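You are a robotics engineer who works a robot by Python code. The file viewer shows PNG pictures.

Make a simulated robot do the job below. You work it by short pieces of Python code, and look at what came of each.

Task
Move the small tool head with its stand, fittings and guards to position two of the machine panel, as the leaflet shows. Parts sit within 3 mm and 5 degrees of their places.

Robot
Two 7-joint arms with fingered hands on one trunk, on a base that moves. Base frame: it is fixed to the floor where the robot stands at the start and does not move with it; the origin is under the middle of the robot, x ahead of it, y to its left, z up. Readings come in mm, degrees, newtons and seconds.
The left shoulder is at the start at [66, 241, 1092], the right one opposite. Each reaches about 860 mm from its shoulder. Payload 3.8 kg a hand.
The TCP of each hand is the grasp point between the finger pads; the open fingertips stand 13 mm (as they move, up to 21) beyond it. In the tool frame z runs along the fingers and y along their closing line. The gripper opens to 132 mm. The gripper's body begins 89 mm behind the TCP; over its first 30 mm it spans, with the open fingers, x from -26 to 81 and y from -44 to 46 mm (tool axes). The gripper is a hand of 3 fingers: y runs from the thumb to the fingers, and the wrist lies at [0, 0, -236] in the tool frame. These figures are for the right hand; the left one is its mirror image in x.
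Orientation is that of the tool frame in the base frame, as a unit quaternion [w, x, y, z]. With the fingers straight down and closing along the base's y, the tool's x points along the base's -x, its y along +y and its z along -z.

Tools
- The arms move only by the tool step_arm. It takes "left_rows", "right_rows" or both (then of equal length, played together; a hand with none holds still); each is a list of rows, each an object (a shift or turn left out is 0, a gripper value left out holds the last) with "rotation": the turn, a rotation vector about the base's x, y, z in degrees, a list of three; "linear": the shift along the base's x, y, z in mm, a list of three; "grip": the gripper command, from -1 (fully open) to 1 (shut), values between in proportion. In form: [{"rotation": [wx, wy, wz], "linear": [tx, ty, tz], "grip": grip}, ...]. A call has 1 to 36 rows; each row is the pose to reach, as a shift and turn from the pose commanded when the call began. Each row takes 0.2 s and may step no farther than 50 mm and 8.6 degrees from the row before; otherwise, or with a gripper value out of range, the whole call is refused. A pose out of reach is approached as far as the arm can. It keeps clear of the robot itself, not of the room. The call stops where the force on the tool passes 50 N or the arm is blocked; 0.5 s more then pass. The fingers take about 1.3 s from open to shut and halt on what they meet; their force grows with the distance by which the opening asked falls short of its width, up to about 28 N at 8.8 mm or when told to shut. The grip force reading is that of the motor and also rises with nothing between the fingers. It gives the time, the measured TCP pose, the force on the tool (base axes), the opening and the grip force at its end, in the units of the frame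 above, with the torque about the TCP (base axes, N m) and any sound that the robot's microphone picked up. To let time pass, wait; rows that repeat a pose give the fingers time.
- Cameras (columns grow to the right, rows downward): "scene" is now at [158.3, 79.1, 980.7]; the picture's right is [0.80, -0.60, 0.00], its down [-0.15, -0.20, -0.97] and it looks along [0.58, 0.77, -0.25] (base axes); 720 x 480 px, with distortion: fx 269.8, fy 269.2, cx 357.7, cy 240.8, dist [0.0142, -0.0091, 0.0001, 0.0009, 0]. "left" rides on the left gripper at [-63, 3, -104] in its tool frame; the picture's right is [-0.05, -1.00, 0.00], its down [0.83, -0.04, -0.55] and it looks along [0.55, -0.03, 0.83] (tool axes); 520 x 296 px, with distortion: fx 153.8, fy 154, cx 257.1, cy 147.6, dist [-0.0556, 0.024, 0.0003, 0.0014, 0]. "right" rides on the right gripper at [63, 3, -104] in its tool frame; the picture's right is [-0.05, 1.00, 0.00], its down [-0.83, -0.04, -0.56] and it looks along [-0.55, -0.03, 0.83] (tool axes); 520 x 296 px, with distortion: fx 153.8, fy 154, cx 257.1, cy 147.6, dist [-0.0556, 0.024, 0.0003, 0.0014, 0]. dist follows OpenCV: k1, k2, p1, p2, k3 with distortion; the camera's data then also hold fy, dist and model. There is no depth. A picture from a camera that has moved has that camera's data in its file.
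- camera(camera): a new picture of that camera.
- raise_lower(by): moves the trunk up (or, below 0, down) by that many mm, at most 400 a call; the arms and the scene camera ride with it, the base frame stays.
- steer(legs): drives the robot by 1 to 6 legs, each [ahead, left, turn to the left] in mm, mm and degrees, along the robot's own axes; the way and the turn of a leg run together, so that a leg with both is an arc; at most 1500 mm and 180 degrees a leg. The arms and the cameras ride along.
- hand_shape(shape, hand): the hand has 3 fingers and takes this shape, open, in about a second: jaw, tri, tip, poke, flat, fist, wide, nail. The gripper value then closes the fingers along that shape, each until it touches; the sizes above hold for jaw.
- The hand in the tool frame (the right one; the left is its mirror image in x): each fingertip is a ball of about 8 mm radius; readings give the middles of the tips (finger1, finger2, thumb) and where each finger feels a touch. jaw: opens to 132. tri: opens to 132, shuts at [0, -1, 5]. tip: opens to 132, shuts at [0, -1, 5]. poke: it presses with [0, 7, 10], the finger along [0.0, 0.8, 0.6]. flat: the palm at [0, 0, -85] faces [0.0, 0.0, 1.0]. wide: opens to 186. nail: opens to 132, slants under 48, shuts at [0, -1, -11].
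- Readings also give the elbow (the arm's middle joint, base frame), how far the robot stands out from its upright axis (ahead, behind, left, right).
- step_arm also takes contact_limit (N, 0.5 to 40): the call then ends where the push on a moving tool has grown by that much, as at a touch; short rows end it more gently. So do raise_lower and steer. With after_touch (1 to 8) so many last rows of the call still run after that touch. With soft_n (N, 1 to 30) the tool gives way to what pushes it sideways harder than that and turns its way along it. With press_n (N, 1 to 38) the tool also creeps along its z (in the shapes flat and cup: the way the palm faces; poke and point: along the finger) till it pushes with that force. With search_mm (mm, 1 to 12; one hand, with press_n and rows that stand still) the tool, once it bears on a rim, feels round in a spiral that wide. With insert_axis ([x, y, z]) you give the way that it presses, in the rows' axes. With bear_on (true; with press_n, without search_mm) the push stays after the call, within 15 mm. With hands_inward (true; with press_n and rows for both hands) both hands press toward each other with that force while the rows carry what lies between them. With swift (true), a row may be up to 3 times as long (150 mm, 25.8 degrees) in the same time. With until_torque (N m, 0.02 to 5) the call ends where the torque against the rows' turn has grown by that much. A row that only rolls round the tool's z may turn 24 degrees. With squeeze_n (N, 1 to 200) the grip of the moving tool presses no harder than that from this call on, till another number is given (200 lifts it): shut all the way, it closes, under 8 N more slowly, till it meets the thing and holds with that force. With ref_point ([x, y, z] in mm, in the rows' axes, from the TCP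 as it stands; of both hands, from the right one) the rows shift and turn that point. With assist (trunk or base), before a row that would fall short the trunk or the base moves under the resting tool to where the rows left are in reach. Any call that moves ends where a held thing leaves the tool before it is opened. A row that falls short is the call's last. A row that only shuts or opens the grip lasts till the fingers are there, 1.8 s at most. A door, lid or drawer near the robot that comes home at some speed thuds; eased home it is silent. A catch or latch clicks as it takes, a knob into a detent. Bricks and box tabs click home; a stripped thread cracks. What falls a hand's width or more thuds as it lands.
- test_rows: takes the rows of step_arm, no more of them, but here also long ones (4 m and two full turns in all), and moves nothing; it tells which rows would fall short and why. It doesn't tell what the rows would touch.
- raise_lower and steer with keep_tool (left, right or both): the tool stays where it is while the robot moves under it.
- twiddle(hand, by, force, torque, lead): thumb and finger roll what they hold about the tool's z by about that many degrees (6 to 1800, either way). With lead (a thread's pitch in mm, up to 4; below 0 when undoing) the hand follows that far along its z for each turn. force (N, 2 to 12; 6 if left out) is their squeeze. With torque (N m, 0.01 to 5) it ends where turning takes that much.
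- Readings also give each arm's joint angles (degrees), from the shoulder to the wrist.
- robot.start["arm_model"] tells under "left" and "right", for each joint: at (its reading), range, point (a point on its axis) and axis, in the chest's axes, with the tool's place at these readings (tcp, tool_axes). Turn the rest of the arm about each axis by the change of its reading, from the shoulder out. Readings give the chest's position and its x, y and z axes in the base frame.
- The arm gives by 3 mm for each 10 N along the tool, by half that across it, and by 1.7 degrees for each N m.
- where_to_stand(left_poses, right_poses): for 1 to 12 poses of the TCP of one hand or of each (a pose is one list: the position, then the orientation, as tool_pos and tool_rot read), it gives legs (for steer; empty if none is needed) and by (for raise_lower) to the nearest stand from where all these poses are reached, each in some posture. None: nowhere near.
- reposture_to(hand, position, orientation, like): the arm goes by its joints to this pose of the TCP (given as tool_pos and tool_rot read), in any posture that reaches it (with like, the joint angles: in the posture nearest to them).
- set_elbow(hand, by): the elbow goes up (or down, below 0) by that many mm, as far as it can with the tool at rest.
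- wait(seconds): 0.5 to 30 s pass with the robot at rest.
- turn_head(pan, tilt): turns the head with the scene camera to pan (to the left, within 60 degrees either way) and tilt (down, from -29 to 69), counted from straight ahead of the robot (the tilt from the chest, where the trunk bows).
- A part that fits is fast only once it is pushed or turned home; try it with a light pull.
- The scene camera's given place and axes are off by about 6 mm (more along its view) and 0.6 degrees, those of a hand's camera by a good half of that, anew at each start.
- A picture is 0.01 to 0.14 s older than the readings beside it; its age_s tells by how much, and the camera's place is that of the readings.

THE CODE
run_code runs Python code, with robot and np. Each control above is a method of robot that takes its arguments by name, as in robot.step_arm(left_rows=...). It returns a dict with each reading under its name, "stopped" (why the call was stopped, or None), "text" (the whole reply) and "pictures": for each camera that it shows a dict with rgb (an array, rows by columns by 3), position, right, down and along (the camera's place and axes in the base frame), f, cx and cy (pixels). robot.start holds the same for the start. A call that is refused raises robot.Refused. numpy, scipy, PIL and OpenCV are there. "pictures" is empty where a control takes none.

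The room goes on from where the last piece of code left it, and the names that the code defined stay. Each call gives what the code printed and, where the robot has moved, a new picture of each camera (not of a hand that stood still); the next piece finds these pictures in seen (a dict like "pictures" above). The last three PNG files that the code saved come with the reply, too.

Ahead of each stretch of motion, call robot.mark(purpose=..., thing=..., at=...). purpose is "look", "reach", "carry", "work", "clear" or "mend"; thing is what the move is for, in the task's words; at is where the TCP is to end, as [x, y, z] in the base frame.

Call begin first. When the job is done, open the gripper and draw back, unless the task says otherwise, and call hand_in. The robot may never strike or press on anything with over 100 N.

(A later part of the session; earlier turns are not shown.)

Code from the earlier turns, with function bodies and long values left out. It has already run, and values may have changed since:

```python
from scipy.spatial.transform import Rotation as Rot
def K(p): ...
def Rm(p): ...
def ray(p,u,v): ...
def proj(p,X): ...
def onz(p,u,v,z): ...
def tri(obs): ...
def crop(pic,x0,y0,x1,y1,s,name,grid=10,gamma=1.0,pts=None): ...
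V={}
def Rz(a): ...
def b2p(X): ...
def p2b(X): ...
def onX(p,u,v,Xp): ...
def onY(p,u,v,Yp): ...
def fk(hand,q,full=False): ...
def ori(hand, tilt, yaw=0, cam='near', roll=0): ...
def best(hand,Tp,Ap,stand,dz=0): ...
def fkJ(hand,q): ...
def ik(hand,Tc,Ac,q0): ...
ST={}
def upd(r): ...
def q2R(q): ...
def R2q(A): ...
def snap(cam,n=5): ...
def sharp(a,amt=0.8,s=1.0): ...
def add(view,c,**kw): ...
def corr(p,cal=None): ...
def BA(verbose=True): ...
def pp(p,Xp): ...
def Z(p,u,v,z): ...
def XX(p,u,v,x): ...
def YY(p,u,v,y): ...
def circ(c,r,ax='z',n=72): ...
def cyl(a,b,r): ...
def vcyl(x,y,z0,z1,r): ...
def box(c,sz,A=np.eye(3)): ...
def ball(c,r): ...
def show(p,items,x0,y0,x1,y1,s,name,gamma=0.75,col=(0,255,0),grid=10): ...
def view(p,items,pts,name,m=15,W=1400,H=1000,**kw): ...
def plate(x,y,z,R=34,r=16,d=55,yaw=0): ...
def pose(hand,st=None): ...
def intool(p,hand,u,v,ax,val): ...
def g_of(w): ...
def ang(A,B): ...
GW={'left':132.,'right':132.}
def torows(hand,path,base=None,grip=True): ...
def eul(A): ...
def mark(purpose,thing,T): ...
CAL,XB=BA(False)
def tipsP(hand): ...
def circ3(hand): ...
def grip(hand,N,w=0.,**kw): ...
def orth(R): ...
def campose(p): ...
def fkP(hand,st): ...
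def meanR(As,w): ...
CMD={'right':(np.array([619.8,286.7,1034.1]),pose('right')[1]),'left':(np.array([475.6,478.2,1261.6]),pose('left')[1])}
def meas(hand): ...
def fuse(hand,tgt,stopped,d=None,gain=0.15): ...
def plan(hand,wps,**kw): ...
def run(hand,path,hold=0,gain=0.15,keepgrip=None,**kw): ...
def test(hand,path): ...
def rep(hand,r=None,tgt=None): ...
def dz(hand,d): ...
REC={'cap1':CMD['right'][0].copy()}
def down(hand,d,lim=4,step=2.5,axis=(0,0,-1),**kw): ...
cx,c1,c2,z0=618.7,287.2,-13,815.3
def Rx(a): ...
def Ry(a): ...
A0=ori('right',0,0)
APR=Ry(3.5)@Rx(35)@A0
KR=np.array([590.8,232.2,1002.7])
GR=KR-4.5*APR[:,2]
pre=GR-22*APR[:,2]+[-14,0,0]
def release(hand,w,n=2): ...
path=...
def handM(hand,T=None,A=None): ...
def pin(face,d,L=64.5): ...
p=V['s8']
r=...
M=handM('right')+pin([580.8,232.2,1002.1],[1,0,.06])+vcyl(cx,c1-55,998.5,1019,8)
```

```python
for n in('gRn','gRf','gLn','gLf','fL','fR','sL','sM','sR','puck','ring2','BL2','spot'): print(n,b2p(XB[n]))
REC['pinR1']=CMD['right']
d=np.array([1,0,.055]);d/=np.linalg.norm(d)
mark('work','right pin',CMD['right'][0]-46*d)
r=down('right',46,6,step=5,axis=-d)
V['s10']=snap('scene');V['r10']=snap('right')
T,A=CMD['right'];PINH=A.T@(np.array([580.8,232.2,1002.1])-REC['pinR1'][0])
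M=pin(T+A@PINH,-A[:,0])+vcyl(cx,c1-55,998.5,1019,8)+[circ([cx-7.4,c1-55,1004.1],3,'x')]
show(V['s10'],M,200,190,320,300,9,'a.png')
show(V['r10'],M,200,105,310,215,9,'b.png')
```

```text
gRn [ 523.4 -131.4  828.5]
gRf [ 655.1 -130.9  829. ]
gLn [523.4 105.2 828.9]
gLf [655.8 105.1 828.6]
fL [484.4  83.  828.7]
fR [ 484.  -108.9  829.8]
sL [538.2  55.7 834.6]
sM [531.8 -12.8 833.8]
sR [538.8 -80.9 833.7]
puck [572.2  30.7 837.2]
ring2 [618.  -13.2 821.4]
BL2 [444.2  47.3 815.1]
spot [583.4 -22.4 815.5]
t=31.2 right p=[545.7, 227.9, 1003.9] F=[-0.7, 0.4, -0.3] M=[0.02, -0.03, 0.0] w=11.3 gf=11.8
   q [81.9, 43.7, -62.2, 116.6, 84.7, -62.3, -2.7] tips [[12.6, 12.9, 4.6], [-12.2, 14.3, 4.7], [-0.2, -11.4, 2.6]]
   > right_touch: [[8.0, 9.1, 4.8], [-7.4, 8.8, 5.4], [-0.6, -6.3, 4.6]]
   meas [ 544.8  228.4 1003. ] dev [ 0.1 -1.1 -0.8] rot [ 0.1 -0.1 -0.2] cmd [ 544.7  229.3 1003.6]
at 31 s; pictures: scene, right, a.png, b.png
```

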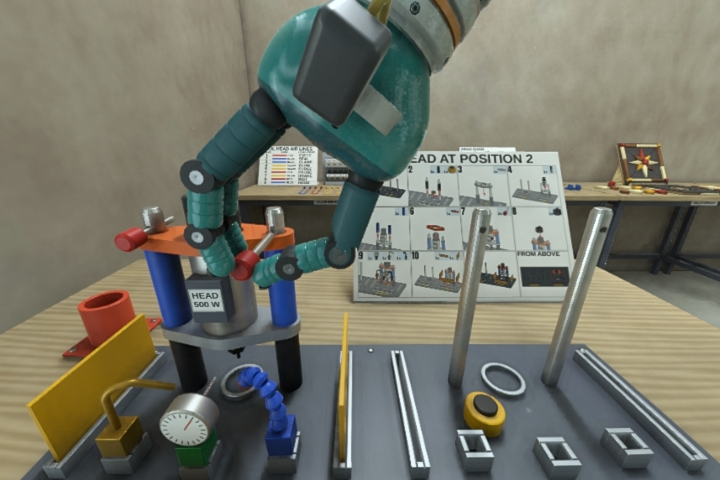

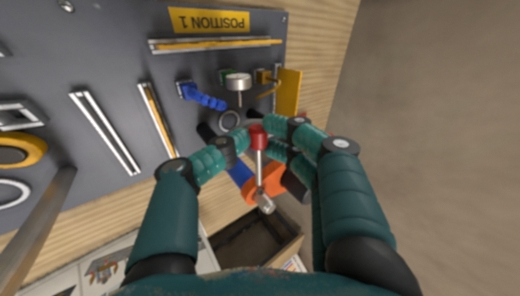

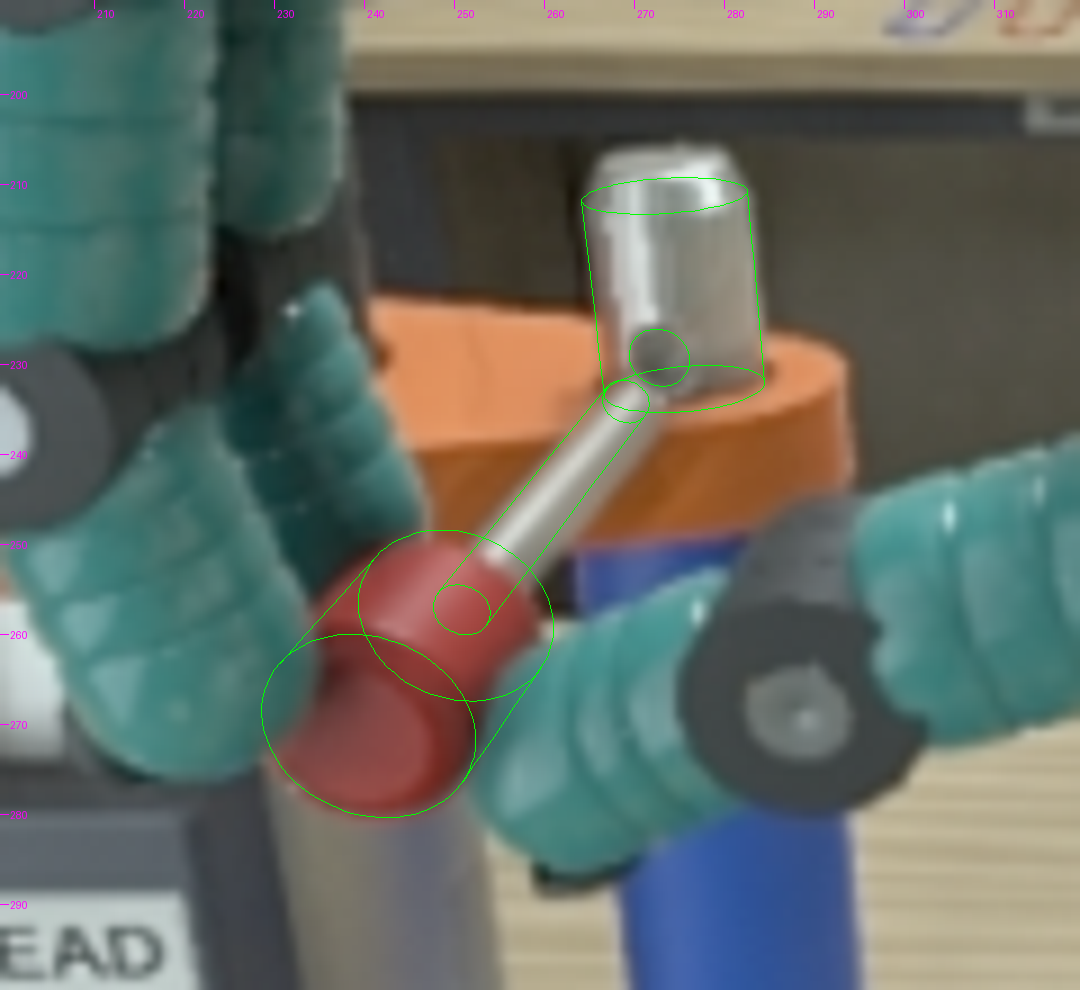

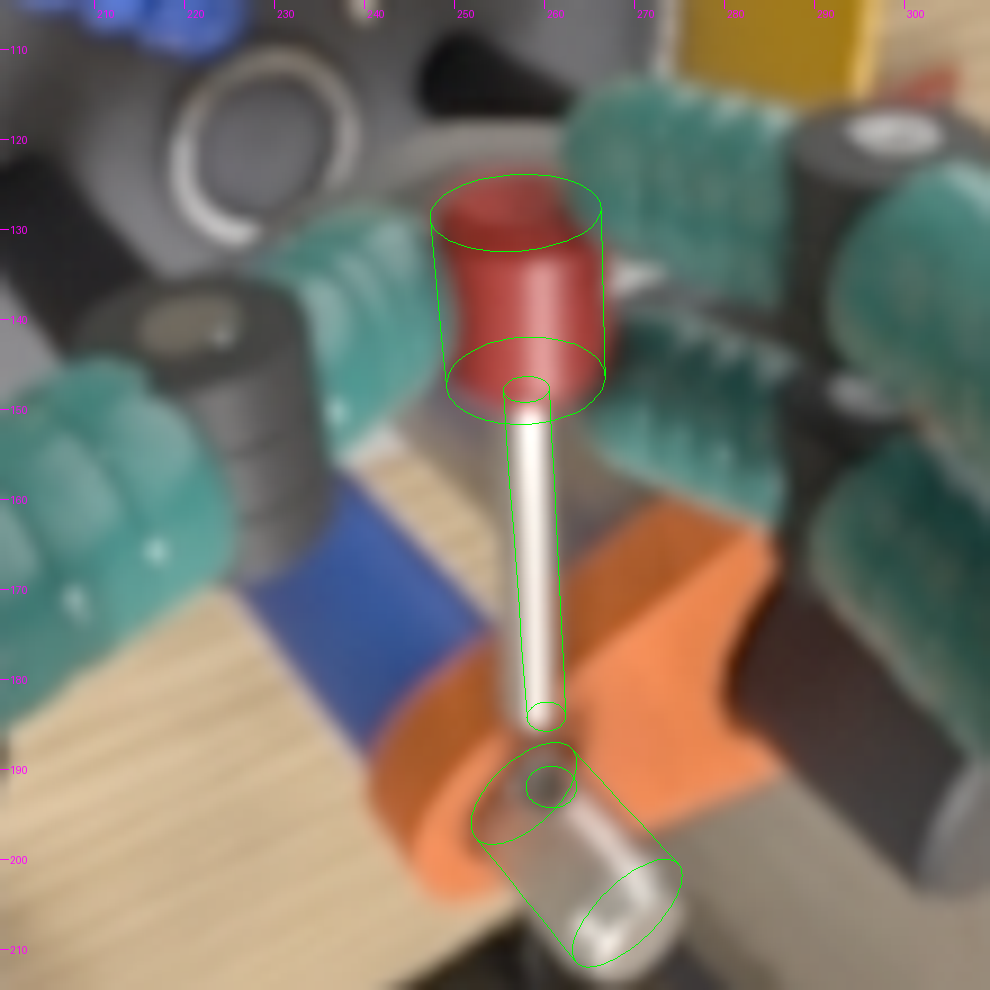

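```python
APK=Rx(11)@A0
KH=PINH+np.array([-10,0,0]);print(KH)
Kp=np.array([601.5,-131.0,829+7]);Tp=Kp-APK@KH;print(Tp)
path=plan('right',[([532,190,1004],None,None,25),([535,-150,985],Rx(18)@A0,None,70),([590,-146,890],APK,None,40),(Tp+[0,0,9],APK)],v=42)
test('right',path)
mark('carry','right pin',Tp)
r=run('right',path,gain=.3)
V['s11']=snap('scene');V['r11']=snap('right')
def slot(x,y,along,L): return box([x,y,829-6.8],[L,12.6,13.6] if along=='x' else [12.6,L,13.6])+box([x,y,829],[L-7,5.6,0] if along=='x' else [5.6,L-7,0])
T,A=CMD['right']
M=pin(T+A@PINH,-A[:,0])+slot(589.4,-131.2,'x',132)+vcyl(cx,c2-55,815,1019,8)
show(V['s11'],M,540,280,720,480,5,'a.png')
show(V['r11'],M,190,30,350,215,5.5,'b.png')
```

```text
[0.1 0.2 4.5]
[ 601.6 -132.1  840.4]
17 rows: every row is in reach
t=35.0 right p=[602.1, -133.7, 848.4] F=[-0.6, 0.2, -0.1] M=[0.01, 0.02, 0.01] w=11.3 gf=12.6
   q [59.2, 73.5, -62.5, 102.6, 90.4, -69.9, -50.5] tips [[12.6, 12.9, 4.6], [-12.2, 14.3, 4.7], [-0.2, -11.4, 2.6]]
   > right_touch: [[7.4, 8.6, 5.6], [-7.2, 8.7, 4.8], [0.0, -6.1, 4.8]]
   meas [ 601.5 -132.8  848. ] dev [-0.1 -0.8 -1.4] rot [ 0.1 -0.2 -0.1] cmd [ 601.5 -132.3  849. ]
at 35 s; pictures: scene, right, a.png, b.png
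```

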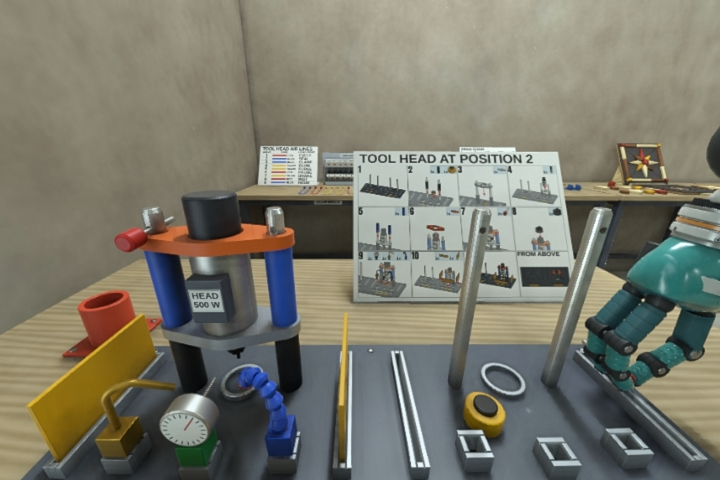

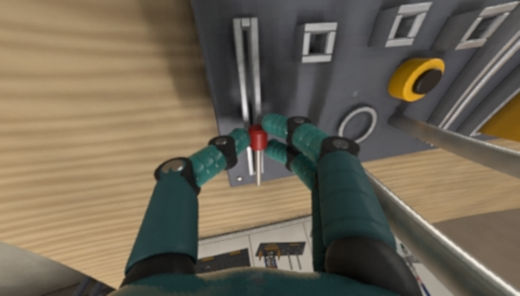

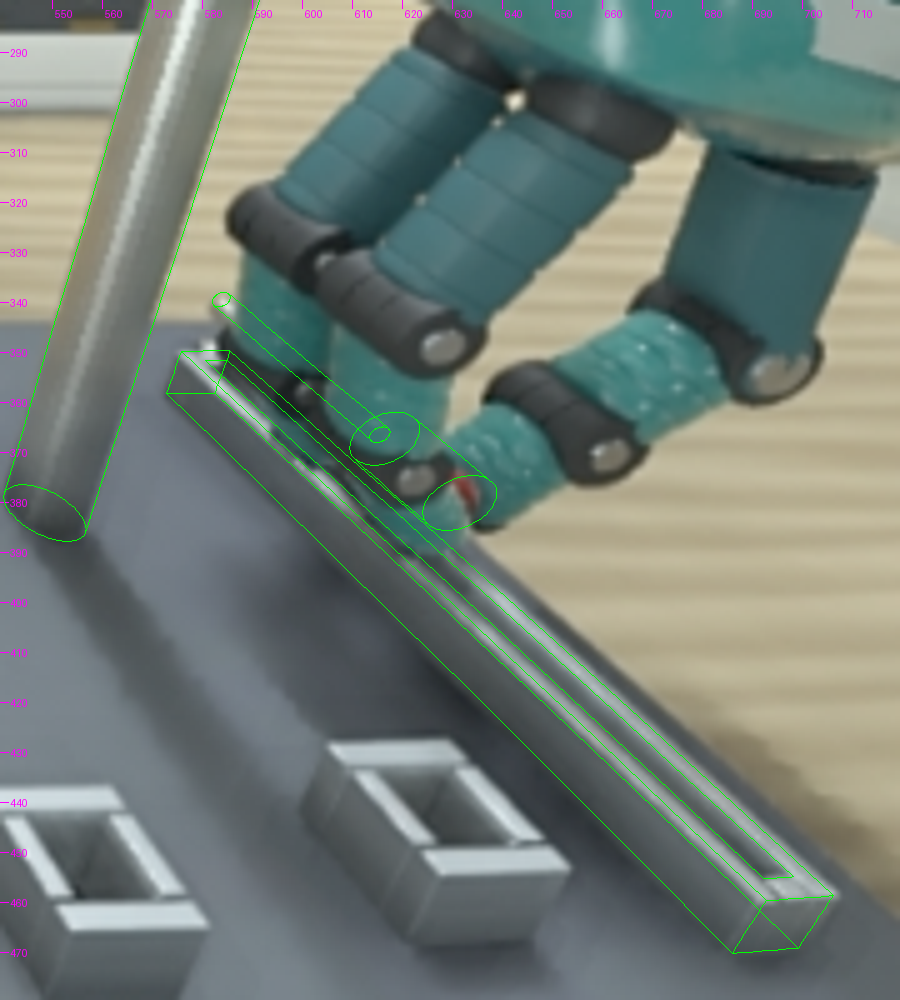

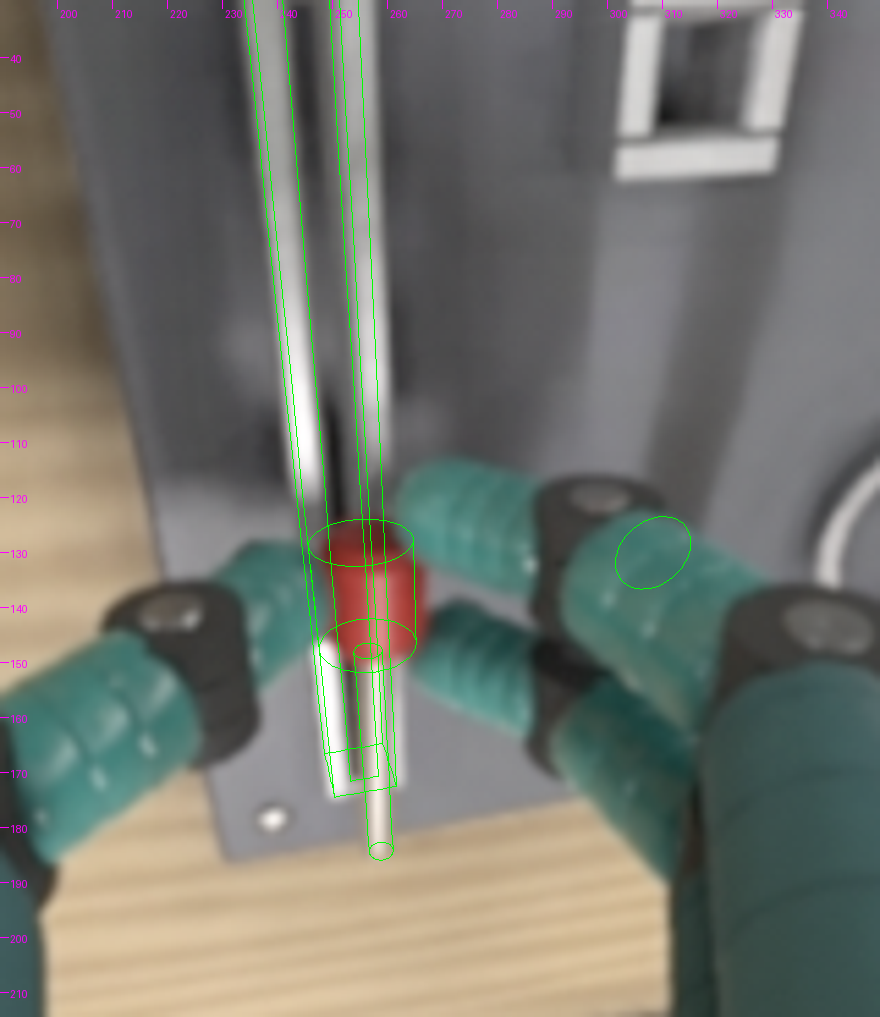

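```python
T,A=CMD['right']
r=run('right',[(T+[0.3,-0.5,-2.2*(i+1)],A,0) for i in range(6)],contact_limit=2.5)
REC['pinR_park']=CMD['right']
V['r12']=snap('right');T,A=CMD['right'];print('knob centre',T+A@KH)
M=pin(T+A@PINH,-A[:,0])+slot(589.4,-131.2,'x',132)
show(V['r12'],M,200,100,310,200,9,'a.png')
```

```text
t=36.5 right p=[601.9, -133.1, 843.1] F=[0.0, -0.2, 1.2] M=[0.06, 0.02, 0.0] w=11.3 gf=11.9
   q [58.6, 73.2, -62.6, 102.2, 89.9, -69.4, -50.8] tips [[12.0, 12.9, 3.1], [-12.2, 14.3, 4.7], [-0.2, -11.4, 2.6]]
   STOPPED: stopped in row 5 (right hand): the force on the tool changed by as much as was asked; the commanded pose now lies on the row's line, as far along as the tool got
   > right_touch: [[7.8, 7.5, 5.6], [-7.9, 9.3, 4.9], [0.3, -5.6, 3.9]]
   > stopped in row 5 (right hand): the force on the tool changed by as much as was asked; the commanded pose now lies on the row's line, as far along as the tool got
   meas [ 601.9 -132.9  842.2] dev [ 0.1 -0.1  6.4] rot [ 0.1 -0.2 -0.1] cmd [ 601.8 -132.7  842.1]
knob centre [ 601.7 -131.6  837.7]
at 37 s; pictures: scene, right, a.png
```

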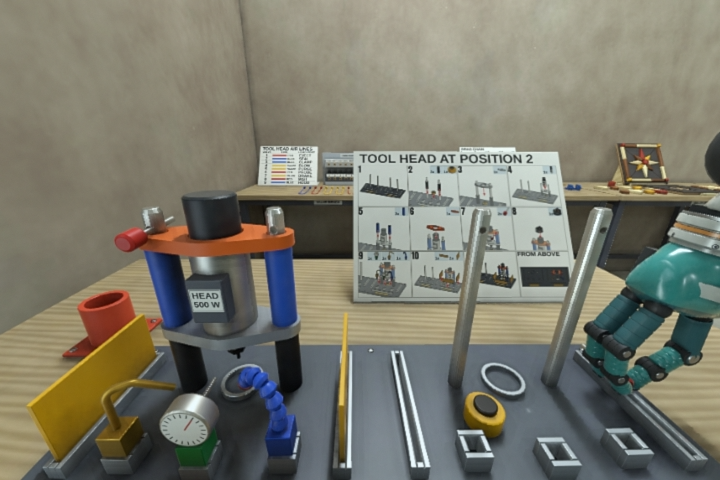

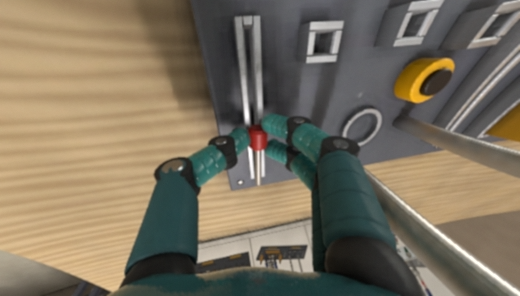

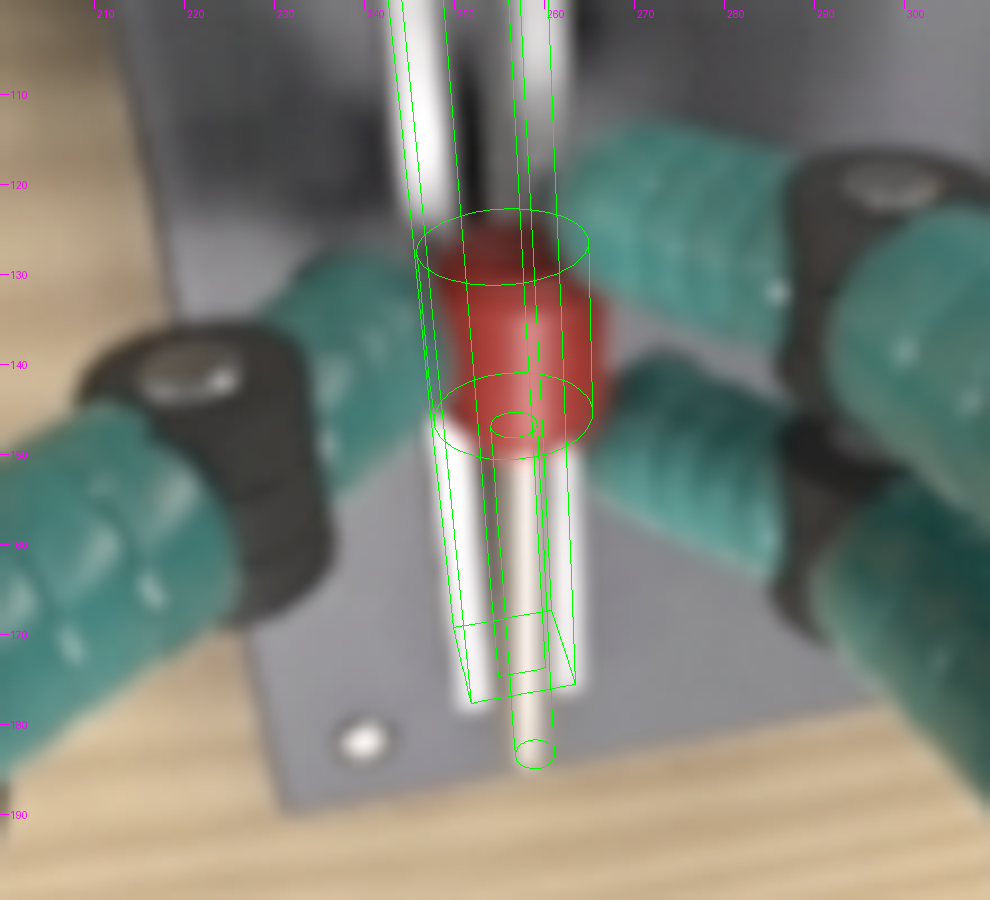

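```python
mark('clear','right pin',dz('right',40))
T,A=CMD['right']
r=upd(robot.step_arm(right_rows=[{'grip':g_of(w)} for w in(10,14,18,22,25)]));GW['right']=25;rep('right',r)
V['r13']=snap('right')
show(V['r13'],M,200,100,310,200,9,'a.png')
```

```text
t=38.4 right p=[600.8, -132.9, 842.1] F=[-0.2, -0.9, 0.8] M=[0.04, 0.04, -0.06] w=24.0 gf=0.0
   q [58.5, 73.3, -62.6, 102.4, 89.8, -69.3, -50.6] tips [[12.5, 20.4, 3.7], [-11.7, 19.9, 5.0], [-0.3, -20.6, 3.9]]
   > right_mean force: [0.02, -0.09, 0.29]
at 38 s; pictures: scene, right, a.png
```

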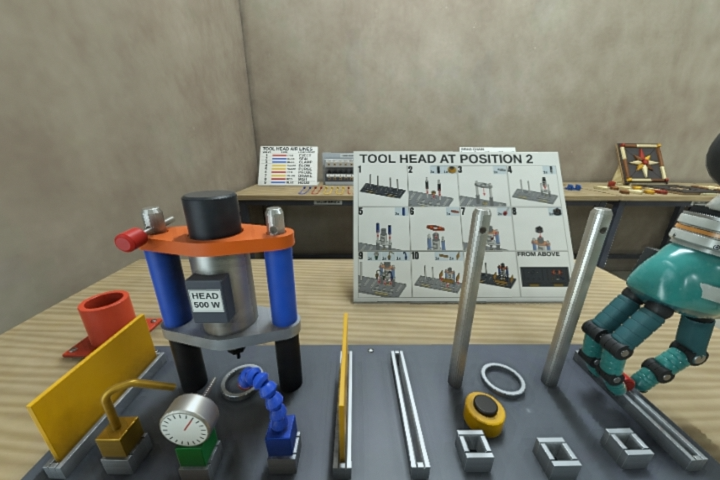

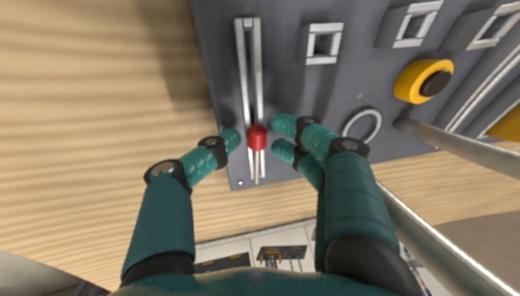

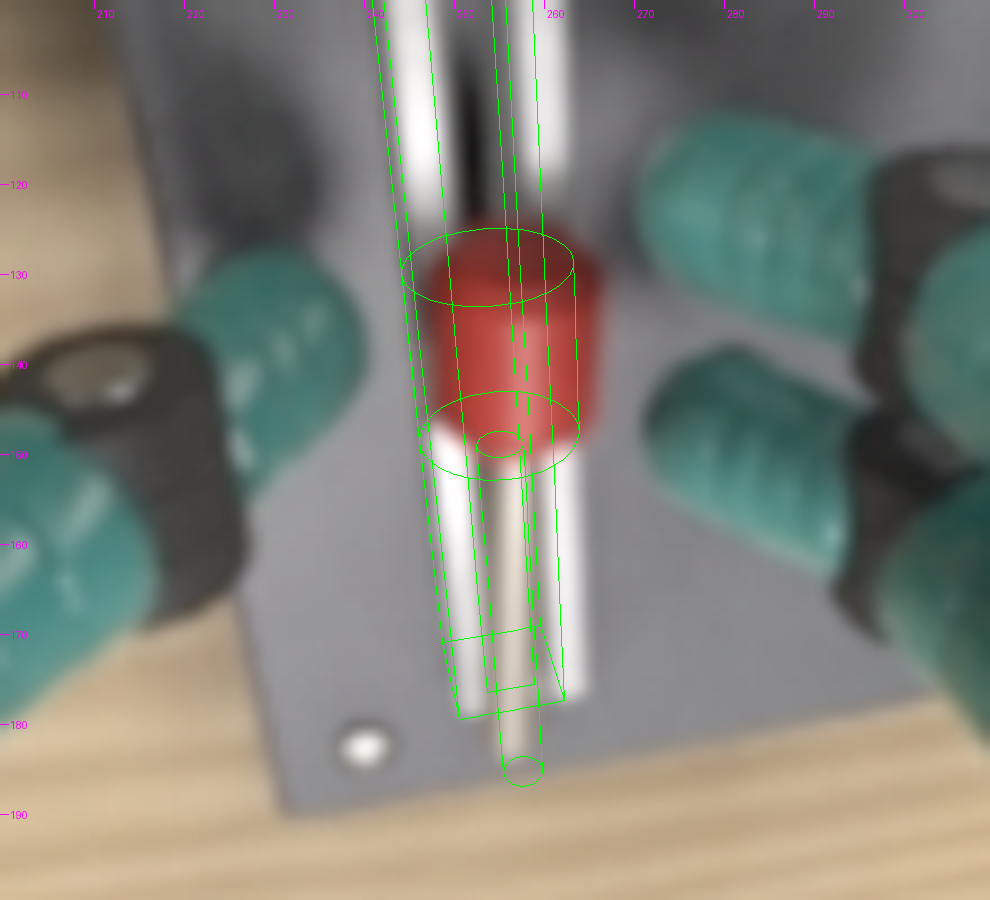

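```python
APL=Ry(3.5)@Rx(-3)@A0
KL=np.array([590.6,341.8,1002.7]);GL=KL+[-2.5,0,1.2]-4.5*APL[:,2]
pre=GL-24*APL[:,2]+[-8,0,0]
T,A=CMD['right']
path=plan('right',[(T+[-3,-10,45],None,25,20),([535,-135,1000],A0,25,70),([540,300,1045],APL,24,45),(pre,APL,24)],v=46)
test('right',path)
mark('reach','left pin',GL)
r=run('right',path,gain=.3)
V['s14']=snap('scene');V['r14']=snap('right')
M=handM('right')+pin([580.6,341.8,1002.1],[1,0,.06])+vcyl(cx,c1+55,998.5,1019,8)+plate(cx,c1,999,31,16.3)
show(V['s14'],M,40,110,250,280,6,'a.png')
show(V['r14'],M,180,90,340,200,8,'b.png')
show(V['s14'],pin([591.8,-131.2,837.2],[1,0,-.105])+slot(589.4,-131.2,'x',132),565,335,660,410,12,'c.png')
```

```text
19 rows: every row is in reach
t=42.5 right p=[578.2, 342.4, 1032.5] F=[-0.7, 0.3, -0.1] M=[0.01, -0.02, 0.03] w=24.5 gf=0.0
   q [109.8, 1.0, -67.4, 58.6, 89.7, -98.2, -10.7] tips [[12.5, 20.4, 3.7], [-11.7, 19.9, 5.0], [-0.3, -20.6, 3.9]]
   meas [ 578.2  342.5 1031.2] dev [-0.2 -0.8 -1.1] rot [-0.2  0.2  0.3] cmd [ 578.3  343.  1032. ]
at 43 s; pictures: scene, right, a.png, b.png, c.png
```

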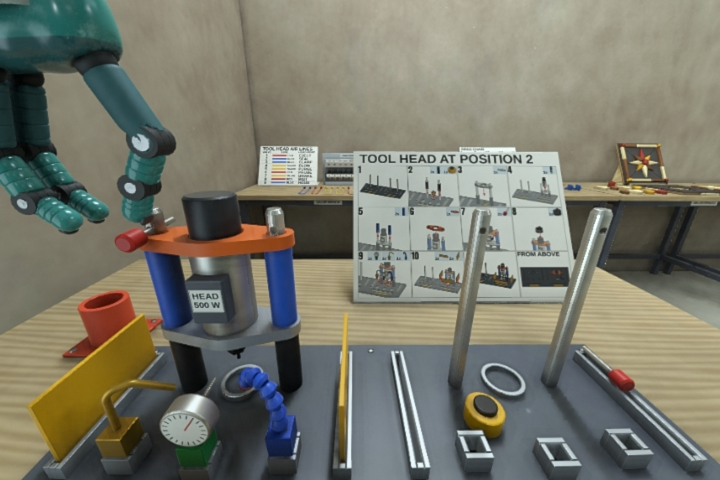

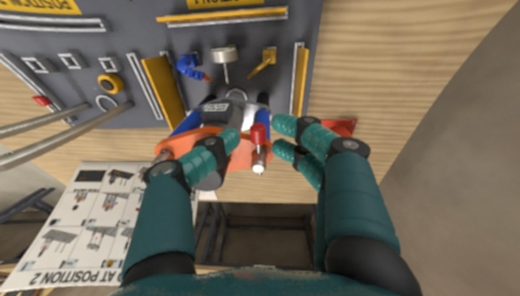

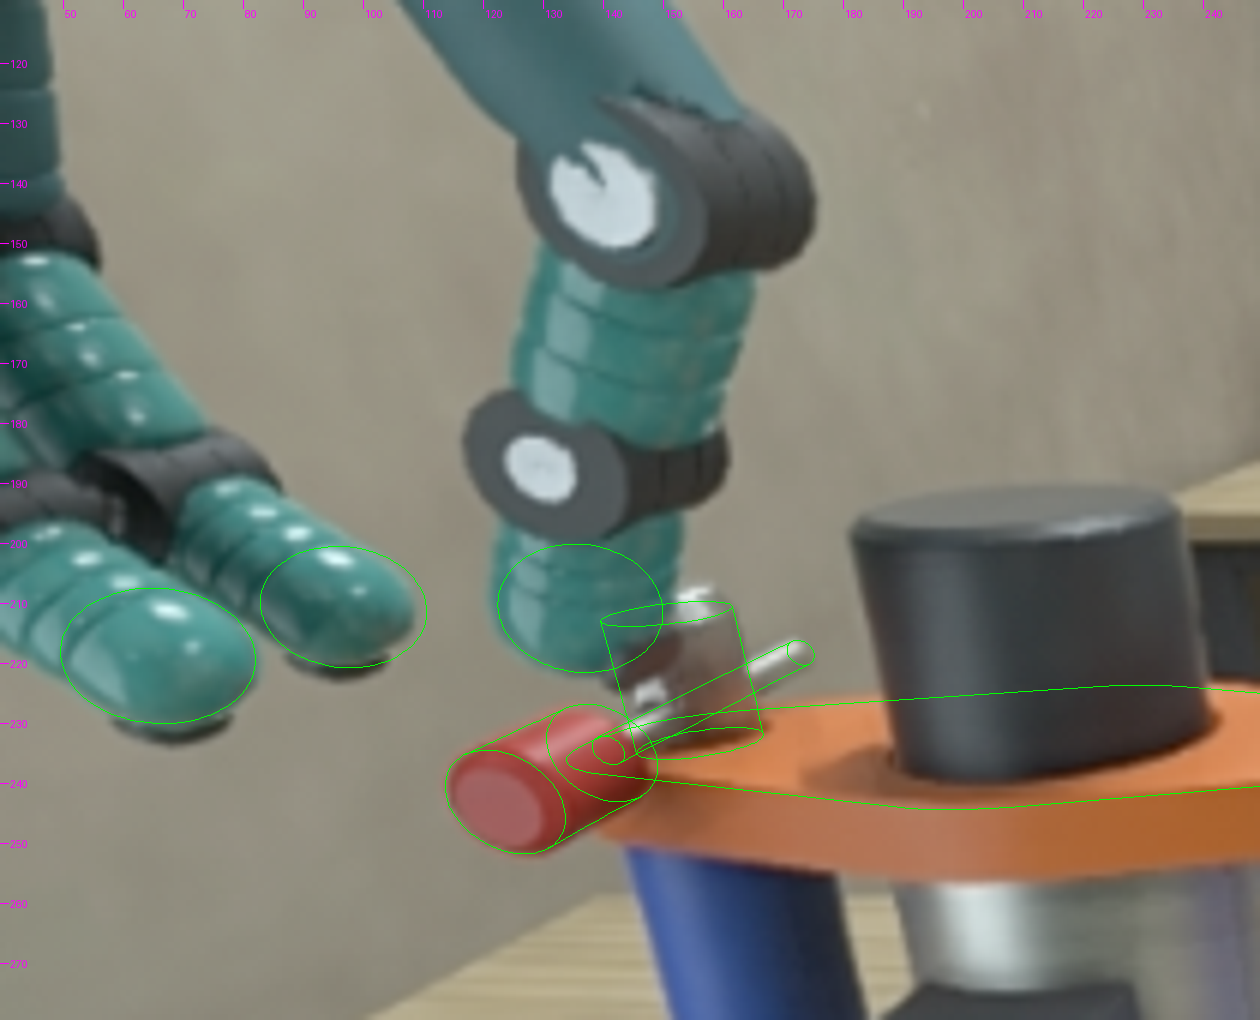

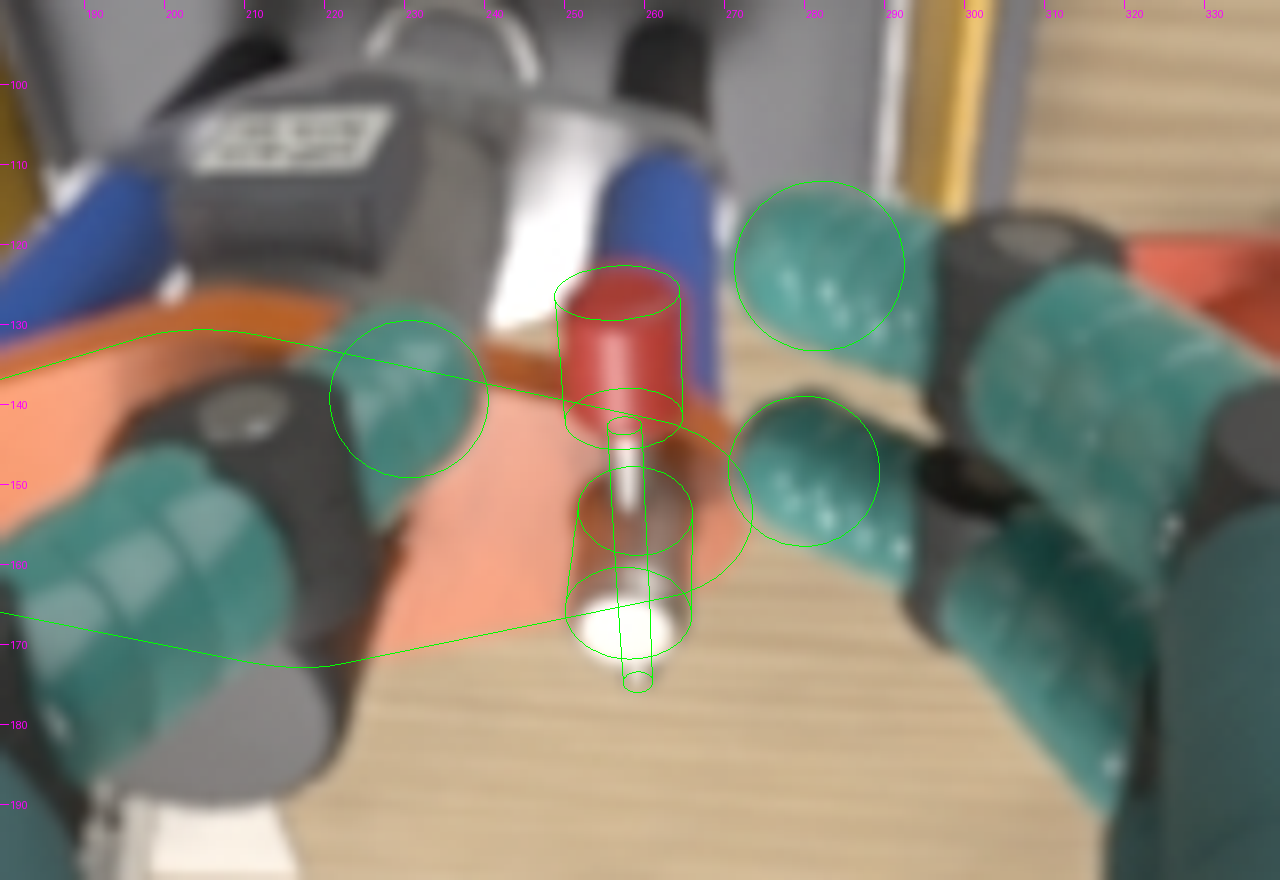

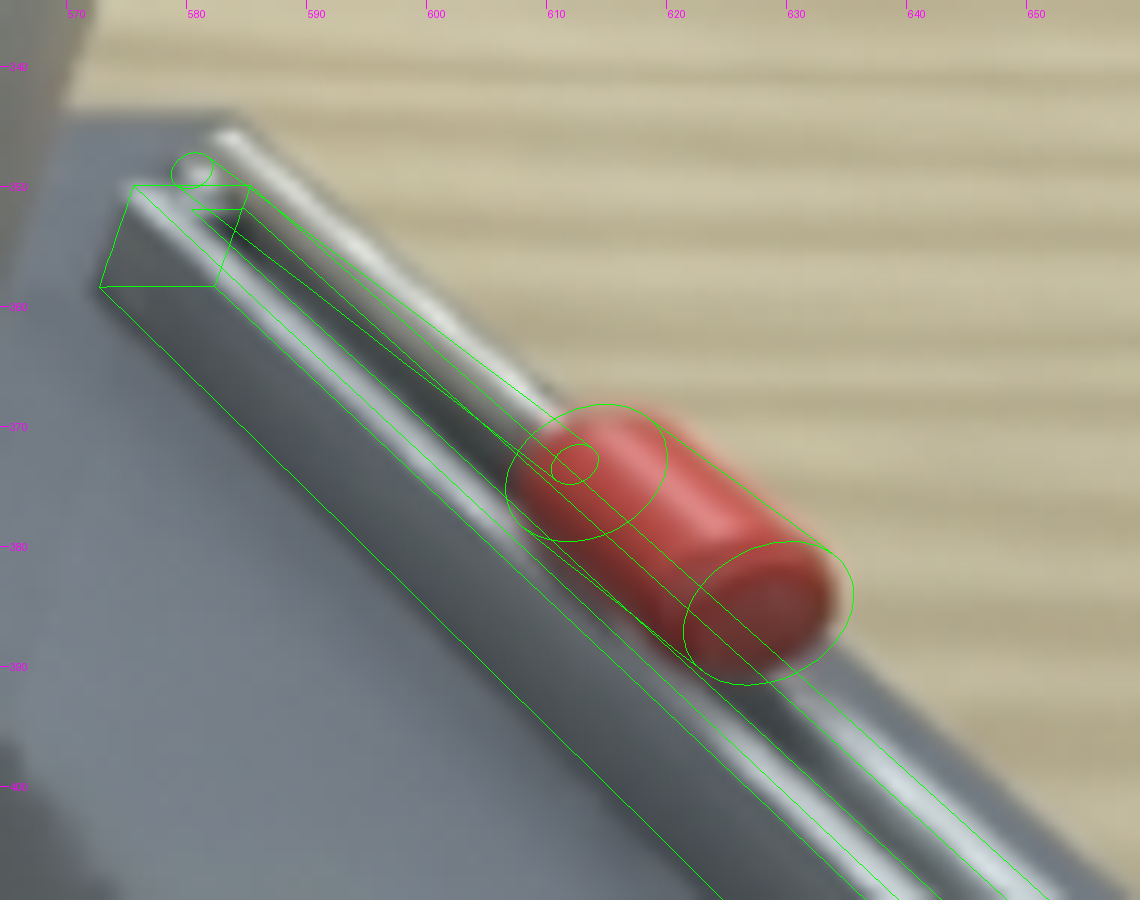

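```python
print('parked pin tip',YY(V['s14'],583.5,346.2,-131.2),'face',YY(V['s14'],628.7,385.3,-131.2))
r=run('right',plan('right',[(GL-9*APL[:,2]+[-1.5,0,0],APL,24,6),(GL,APL,23)],v=10),contact_limit=5)
if not r['stopped']:
    r=grip('right',12)
V['s15']=snap('scene');V['r15']=snap('right')
M=handM('right')+pin([580.6,341.8,1002.1],[1,0,.06])+vcyl(cx,c1+55,998.5,1019,8)
show(V['s15'],M,70,170,200,280,9,'a.png')
show(V['r15'],M,200,95,310,195,10,'b.png')
```

```text
parked pin tip [ 653.3 -131.2  836.7] face [ 593.  -131.2  837.6]
t=44.0 right p=[587.7, 342.4, 1009.2] F=[-0.6, 0.8, 0.1] M=[-0.0, -0.01, -0.02] w=23.8 gf=0.1
   q [108.4, 0.4, -70.0, 57.2, 89.4, -95.5, -12.0] tips [[12.0, 19.4, 5.5], [-11.7, 19.9, 5.0], [-0.3, -20.6, 3.9]]
   meas [ 587.2  342.5 1008.4] dev [-0.7  0.4  0. ] rot [-0.2  0.1  0.2] cmd [ 587.7  342.1 1008.4]
t=45.1 right p=[587.7, 342.6, 1009.7] F=[-0.2, 0.4, 0.5] M=[-0.04, 0.03, 0.0] w=8.4 gf=8.3
   q [108.5, 0.5, -69.9, 57.2, 89.4, -95.5, -12.0] tips [[12.3, 8.8, 6.0], [-12.2, 14.8, 5.4], [0.1, -15.9, 5.2]]
   > right_mean force: [-0.24, -0.14, 0.65]
   > right_touch: [[5.9, 5.5, 6.6], [-10.6, 7.5, 7.3], [0.5, -8.1, 5.9]]
at 45 s; pictures: scene, right, a.png, b.png
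```

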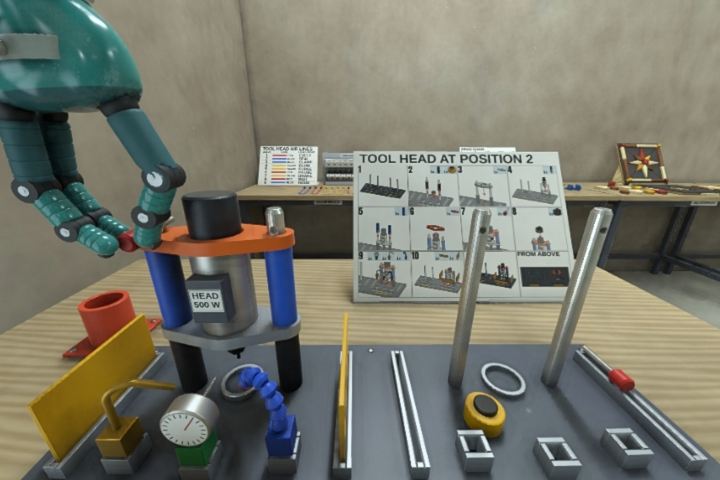

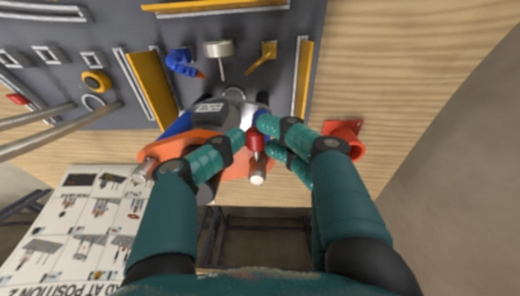

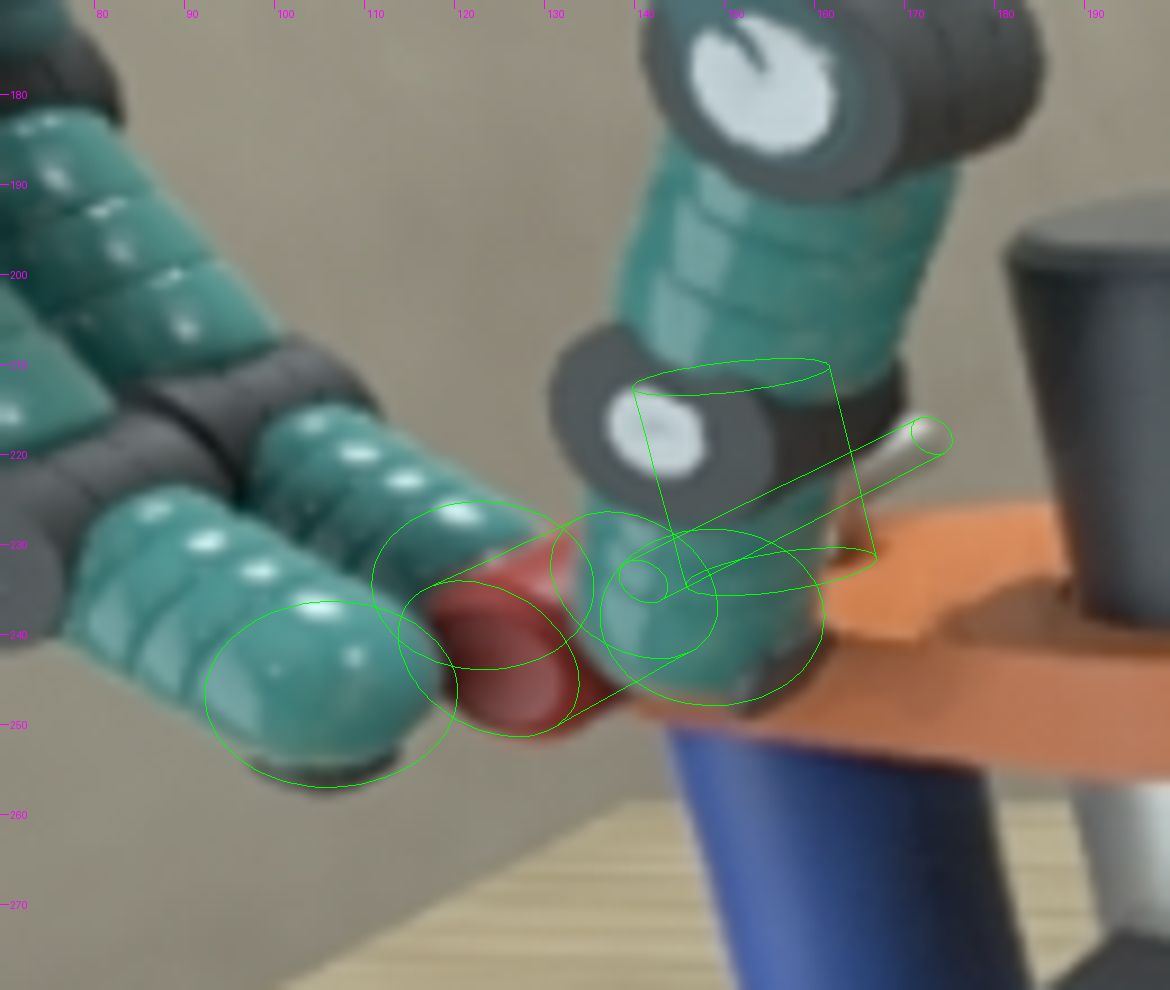

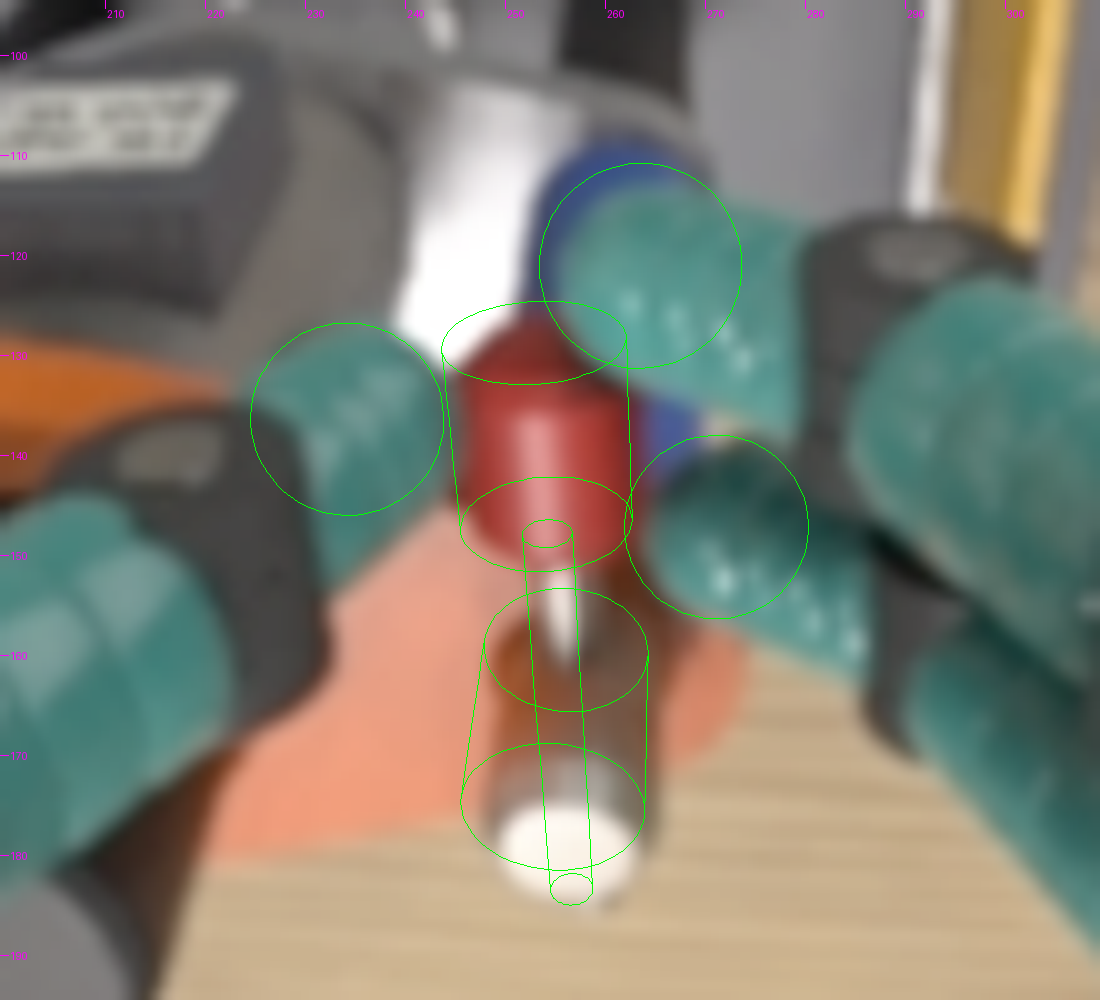

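```python
REC['pinL1']=CMD['right']
mark('work','left pin',CMD['right'][0]-46*d)
r=down('right',46,6,step=5,axis=-d)
V['s16']=snap('scene');V['r16']=snap('right')
T,A=CMD['right'];PINH=A.T@(np.array([581.3,341.3,1001.8])-REC['pinL1'][0])
M=pin(T+A@PINH,-A[:,0])+vcyl(cx,c1+55,998.5,1019,8)+[circ([cx-7.4,c1+55,1004.1],3,'x')]
show(V['s16'],M,40,190,190,310,8,'a.png')
show(V['r16'],M,200,105,310,215,9,'b.png')
```

```text
t=47.6 right p=[548.4, 341.1, 1006.3] F=[0.4, -0.6, -0.6] M=[-0.02, 0.01, 0.01] w=0.0 gf=10.5
   q [107.1, 2.3, -69.2, 68.1, 89.3, -96.3, -3.3] tips [[11.8, 4.3, 5.3], [-11.9, 5.0, 5.0], [0.3, -5.1, 3.8]]
   STOPPED: stopped in row 10 (right hand): the held thing left the tool; the commanded pose is now the measured one
   > heard: thud
   > stopped in row 10 (right hand): the held thing left the tool; the commanded pose is now the measured one
   meas [ 547.6  340.6 1005.5] dev [ 5.8 -1.5 -0.4] rot [-0.2  0.   0.2] cmd [ 547.5  341.5 1005.9]
at 49 s; pictures: scene, right, a.png, b.png
```

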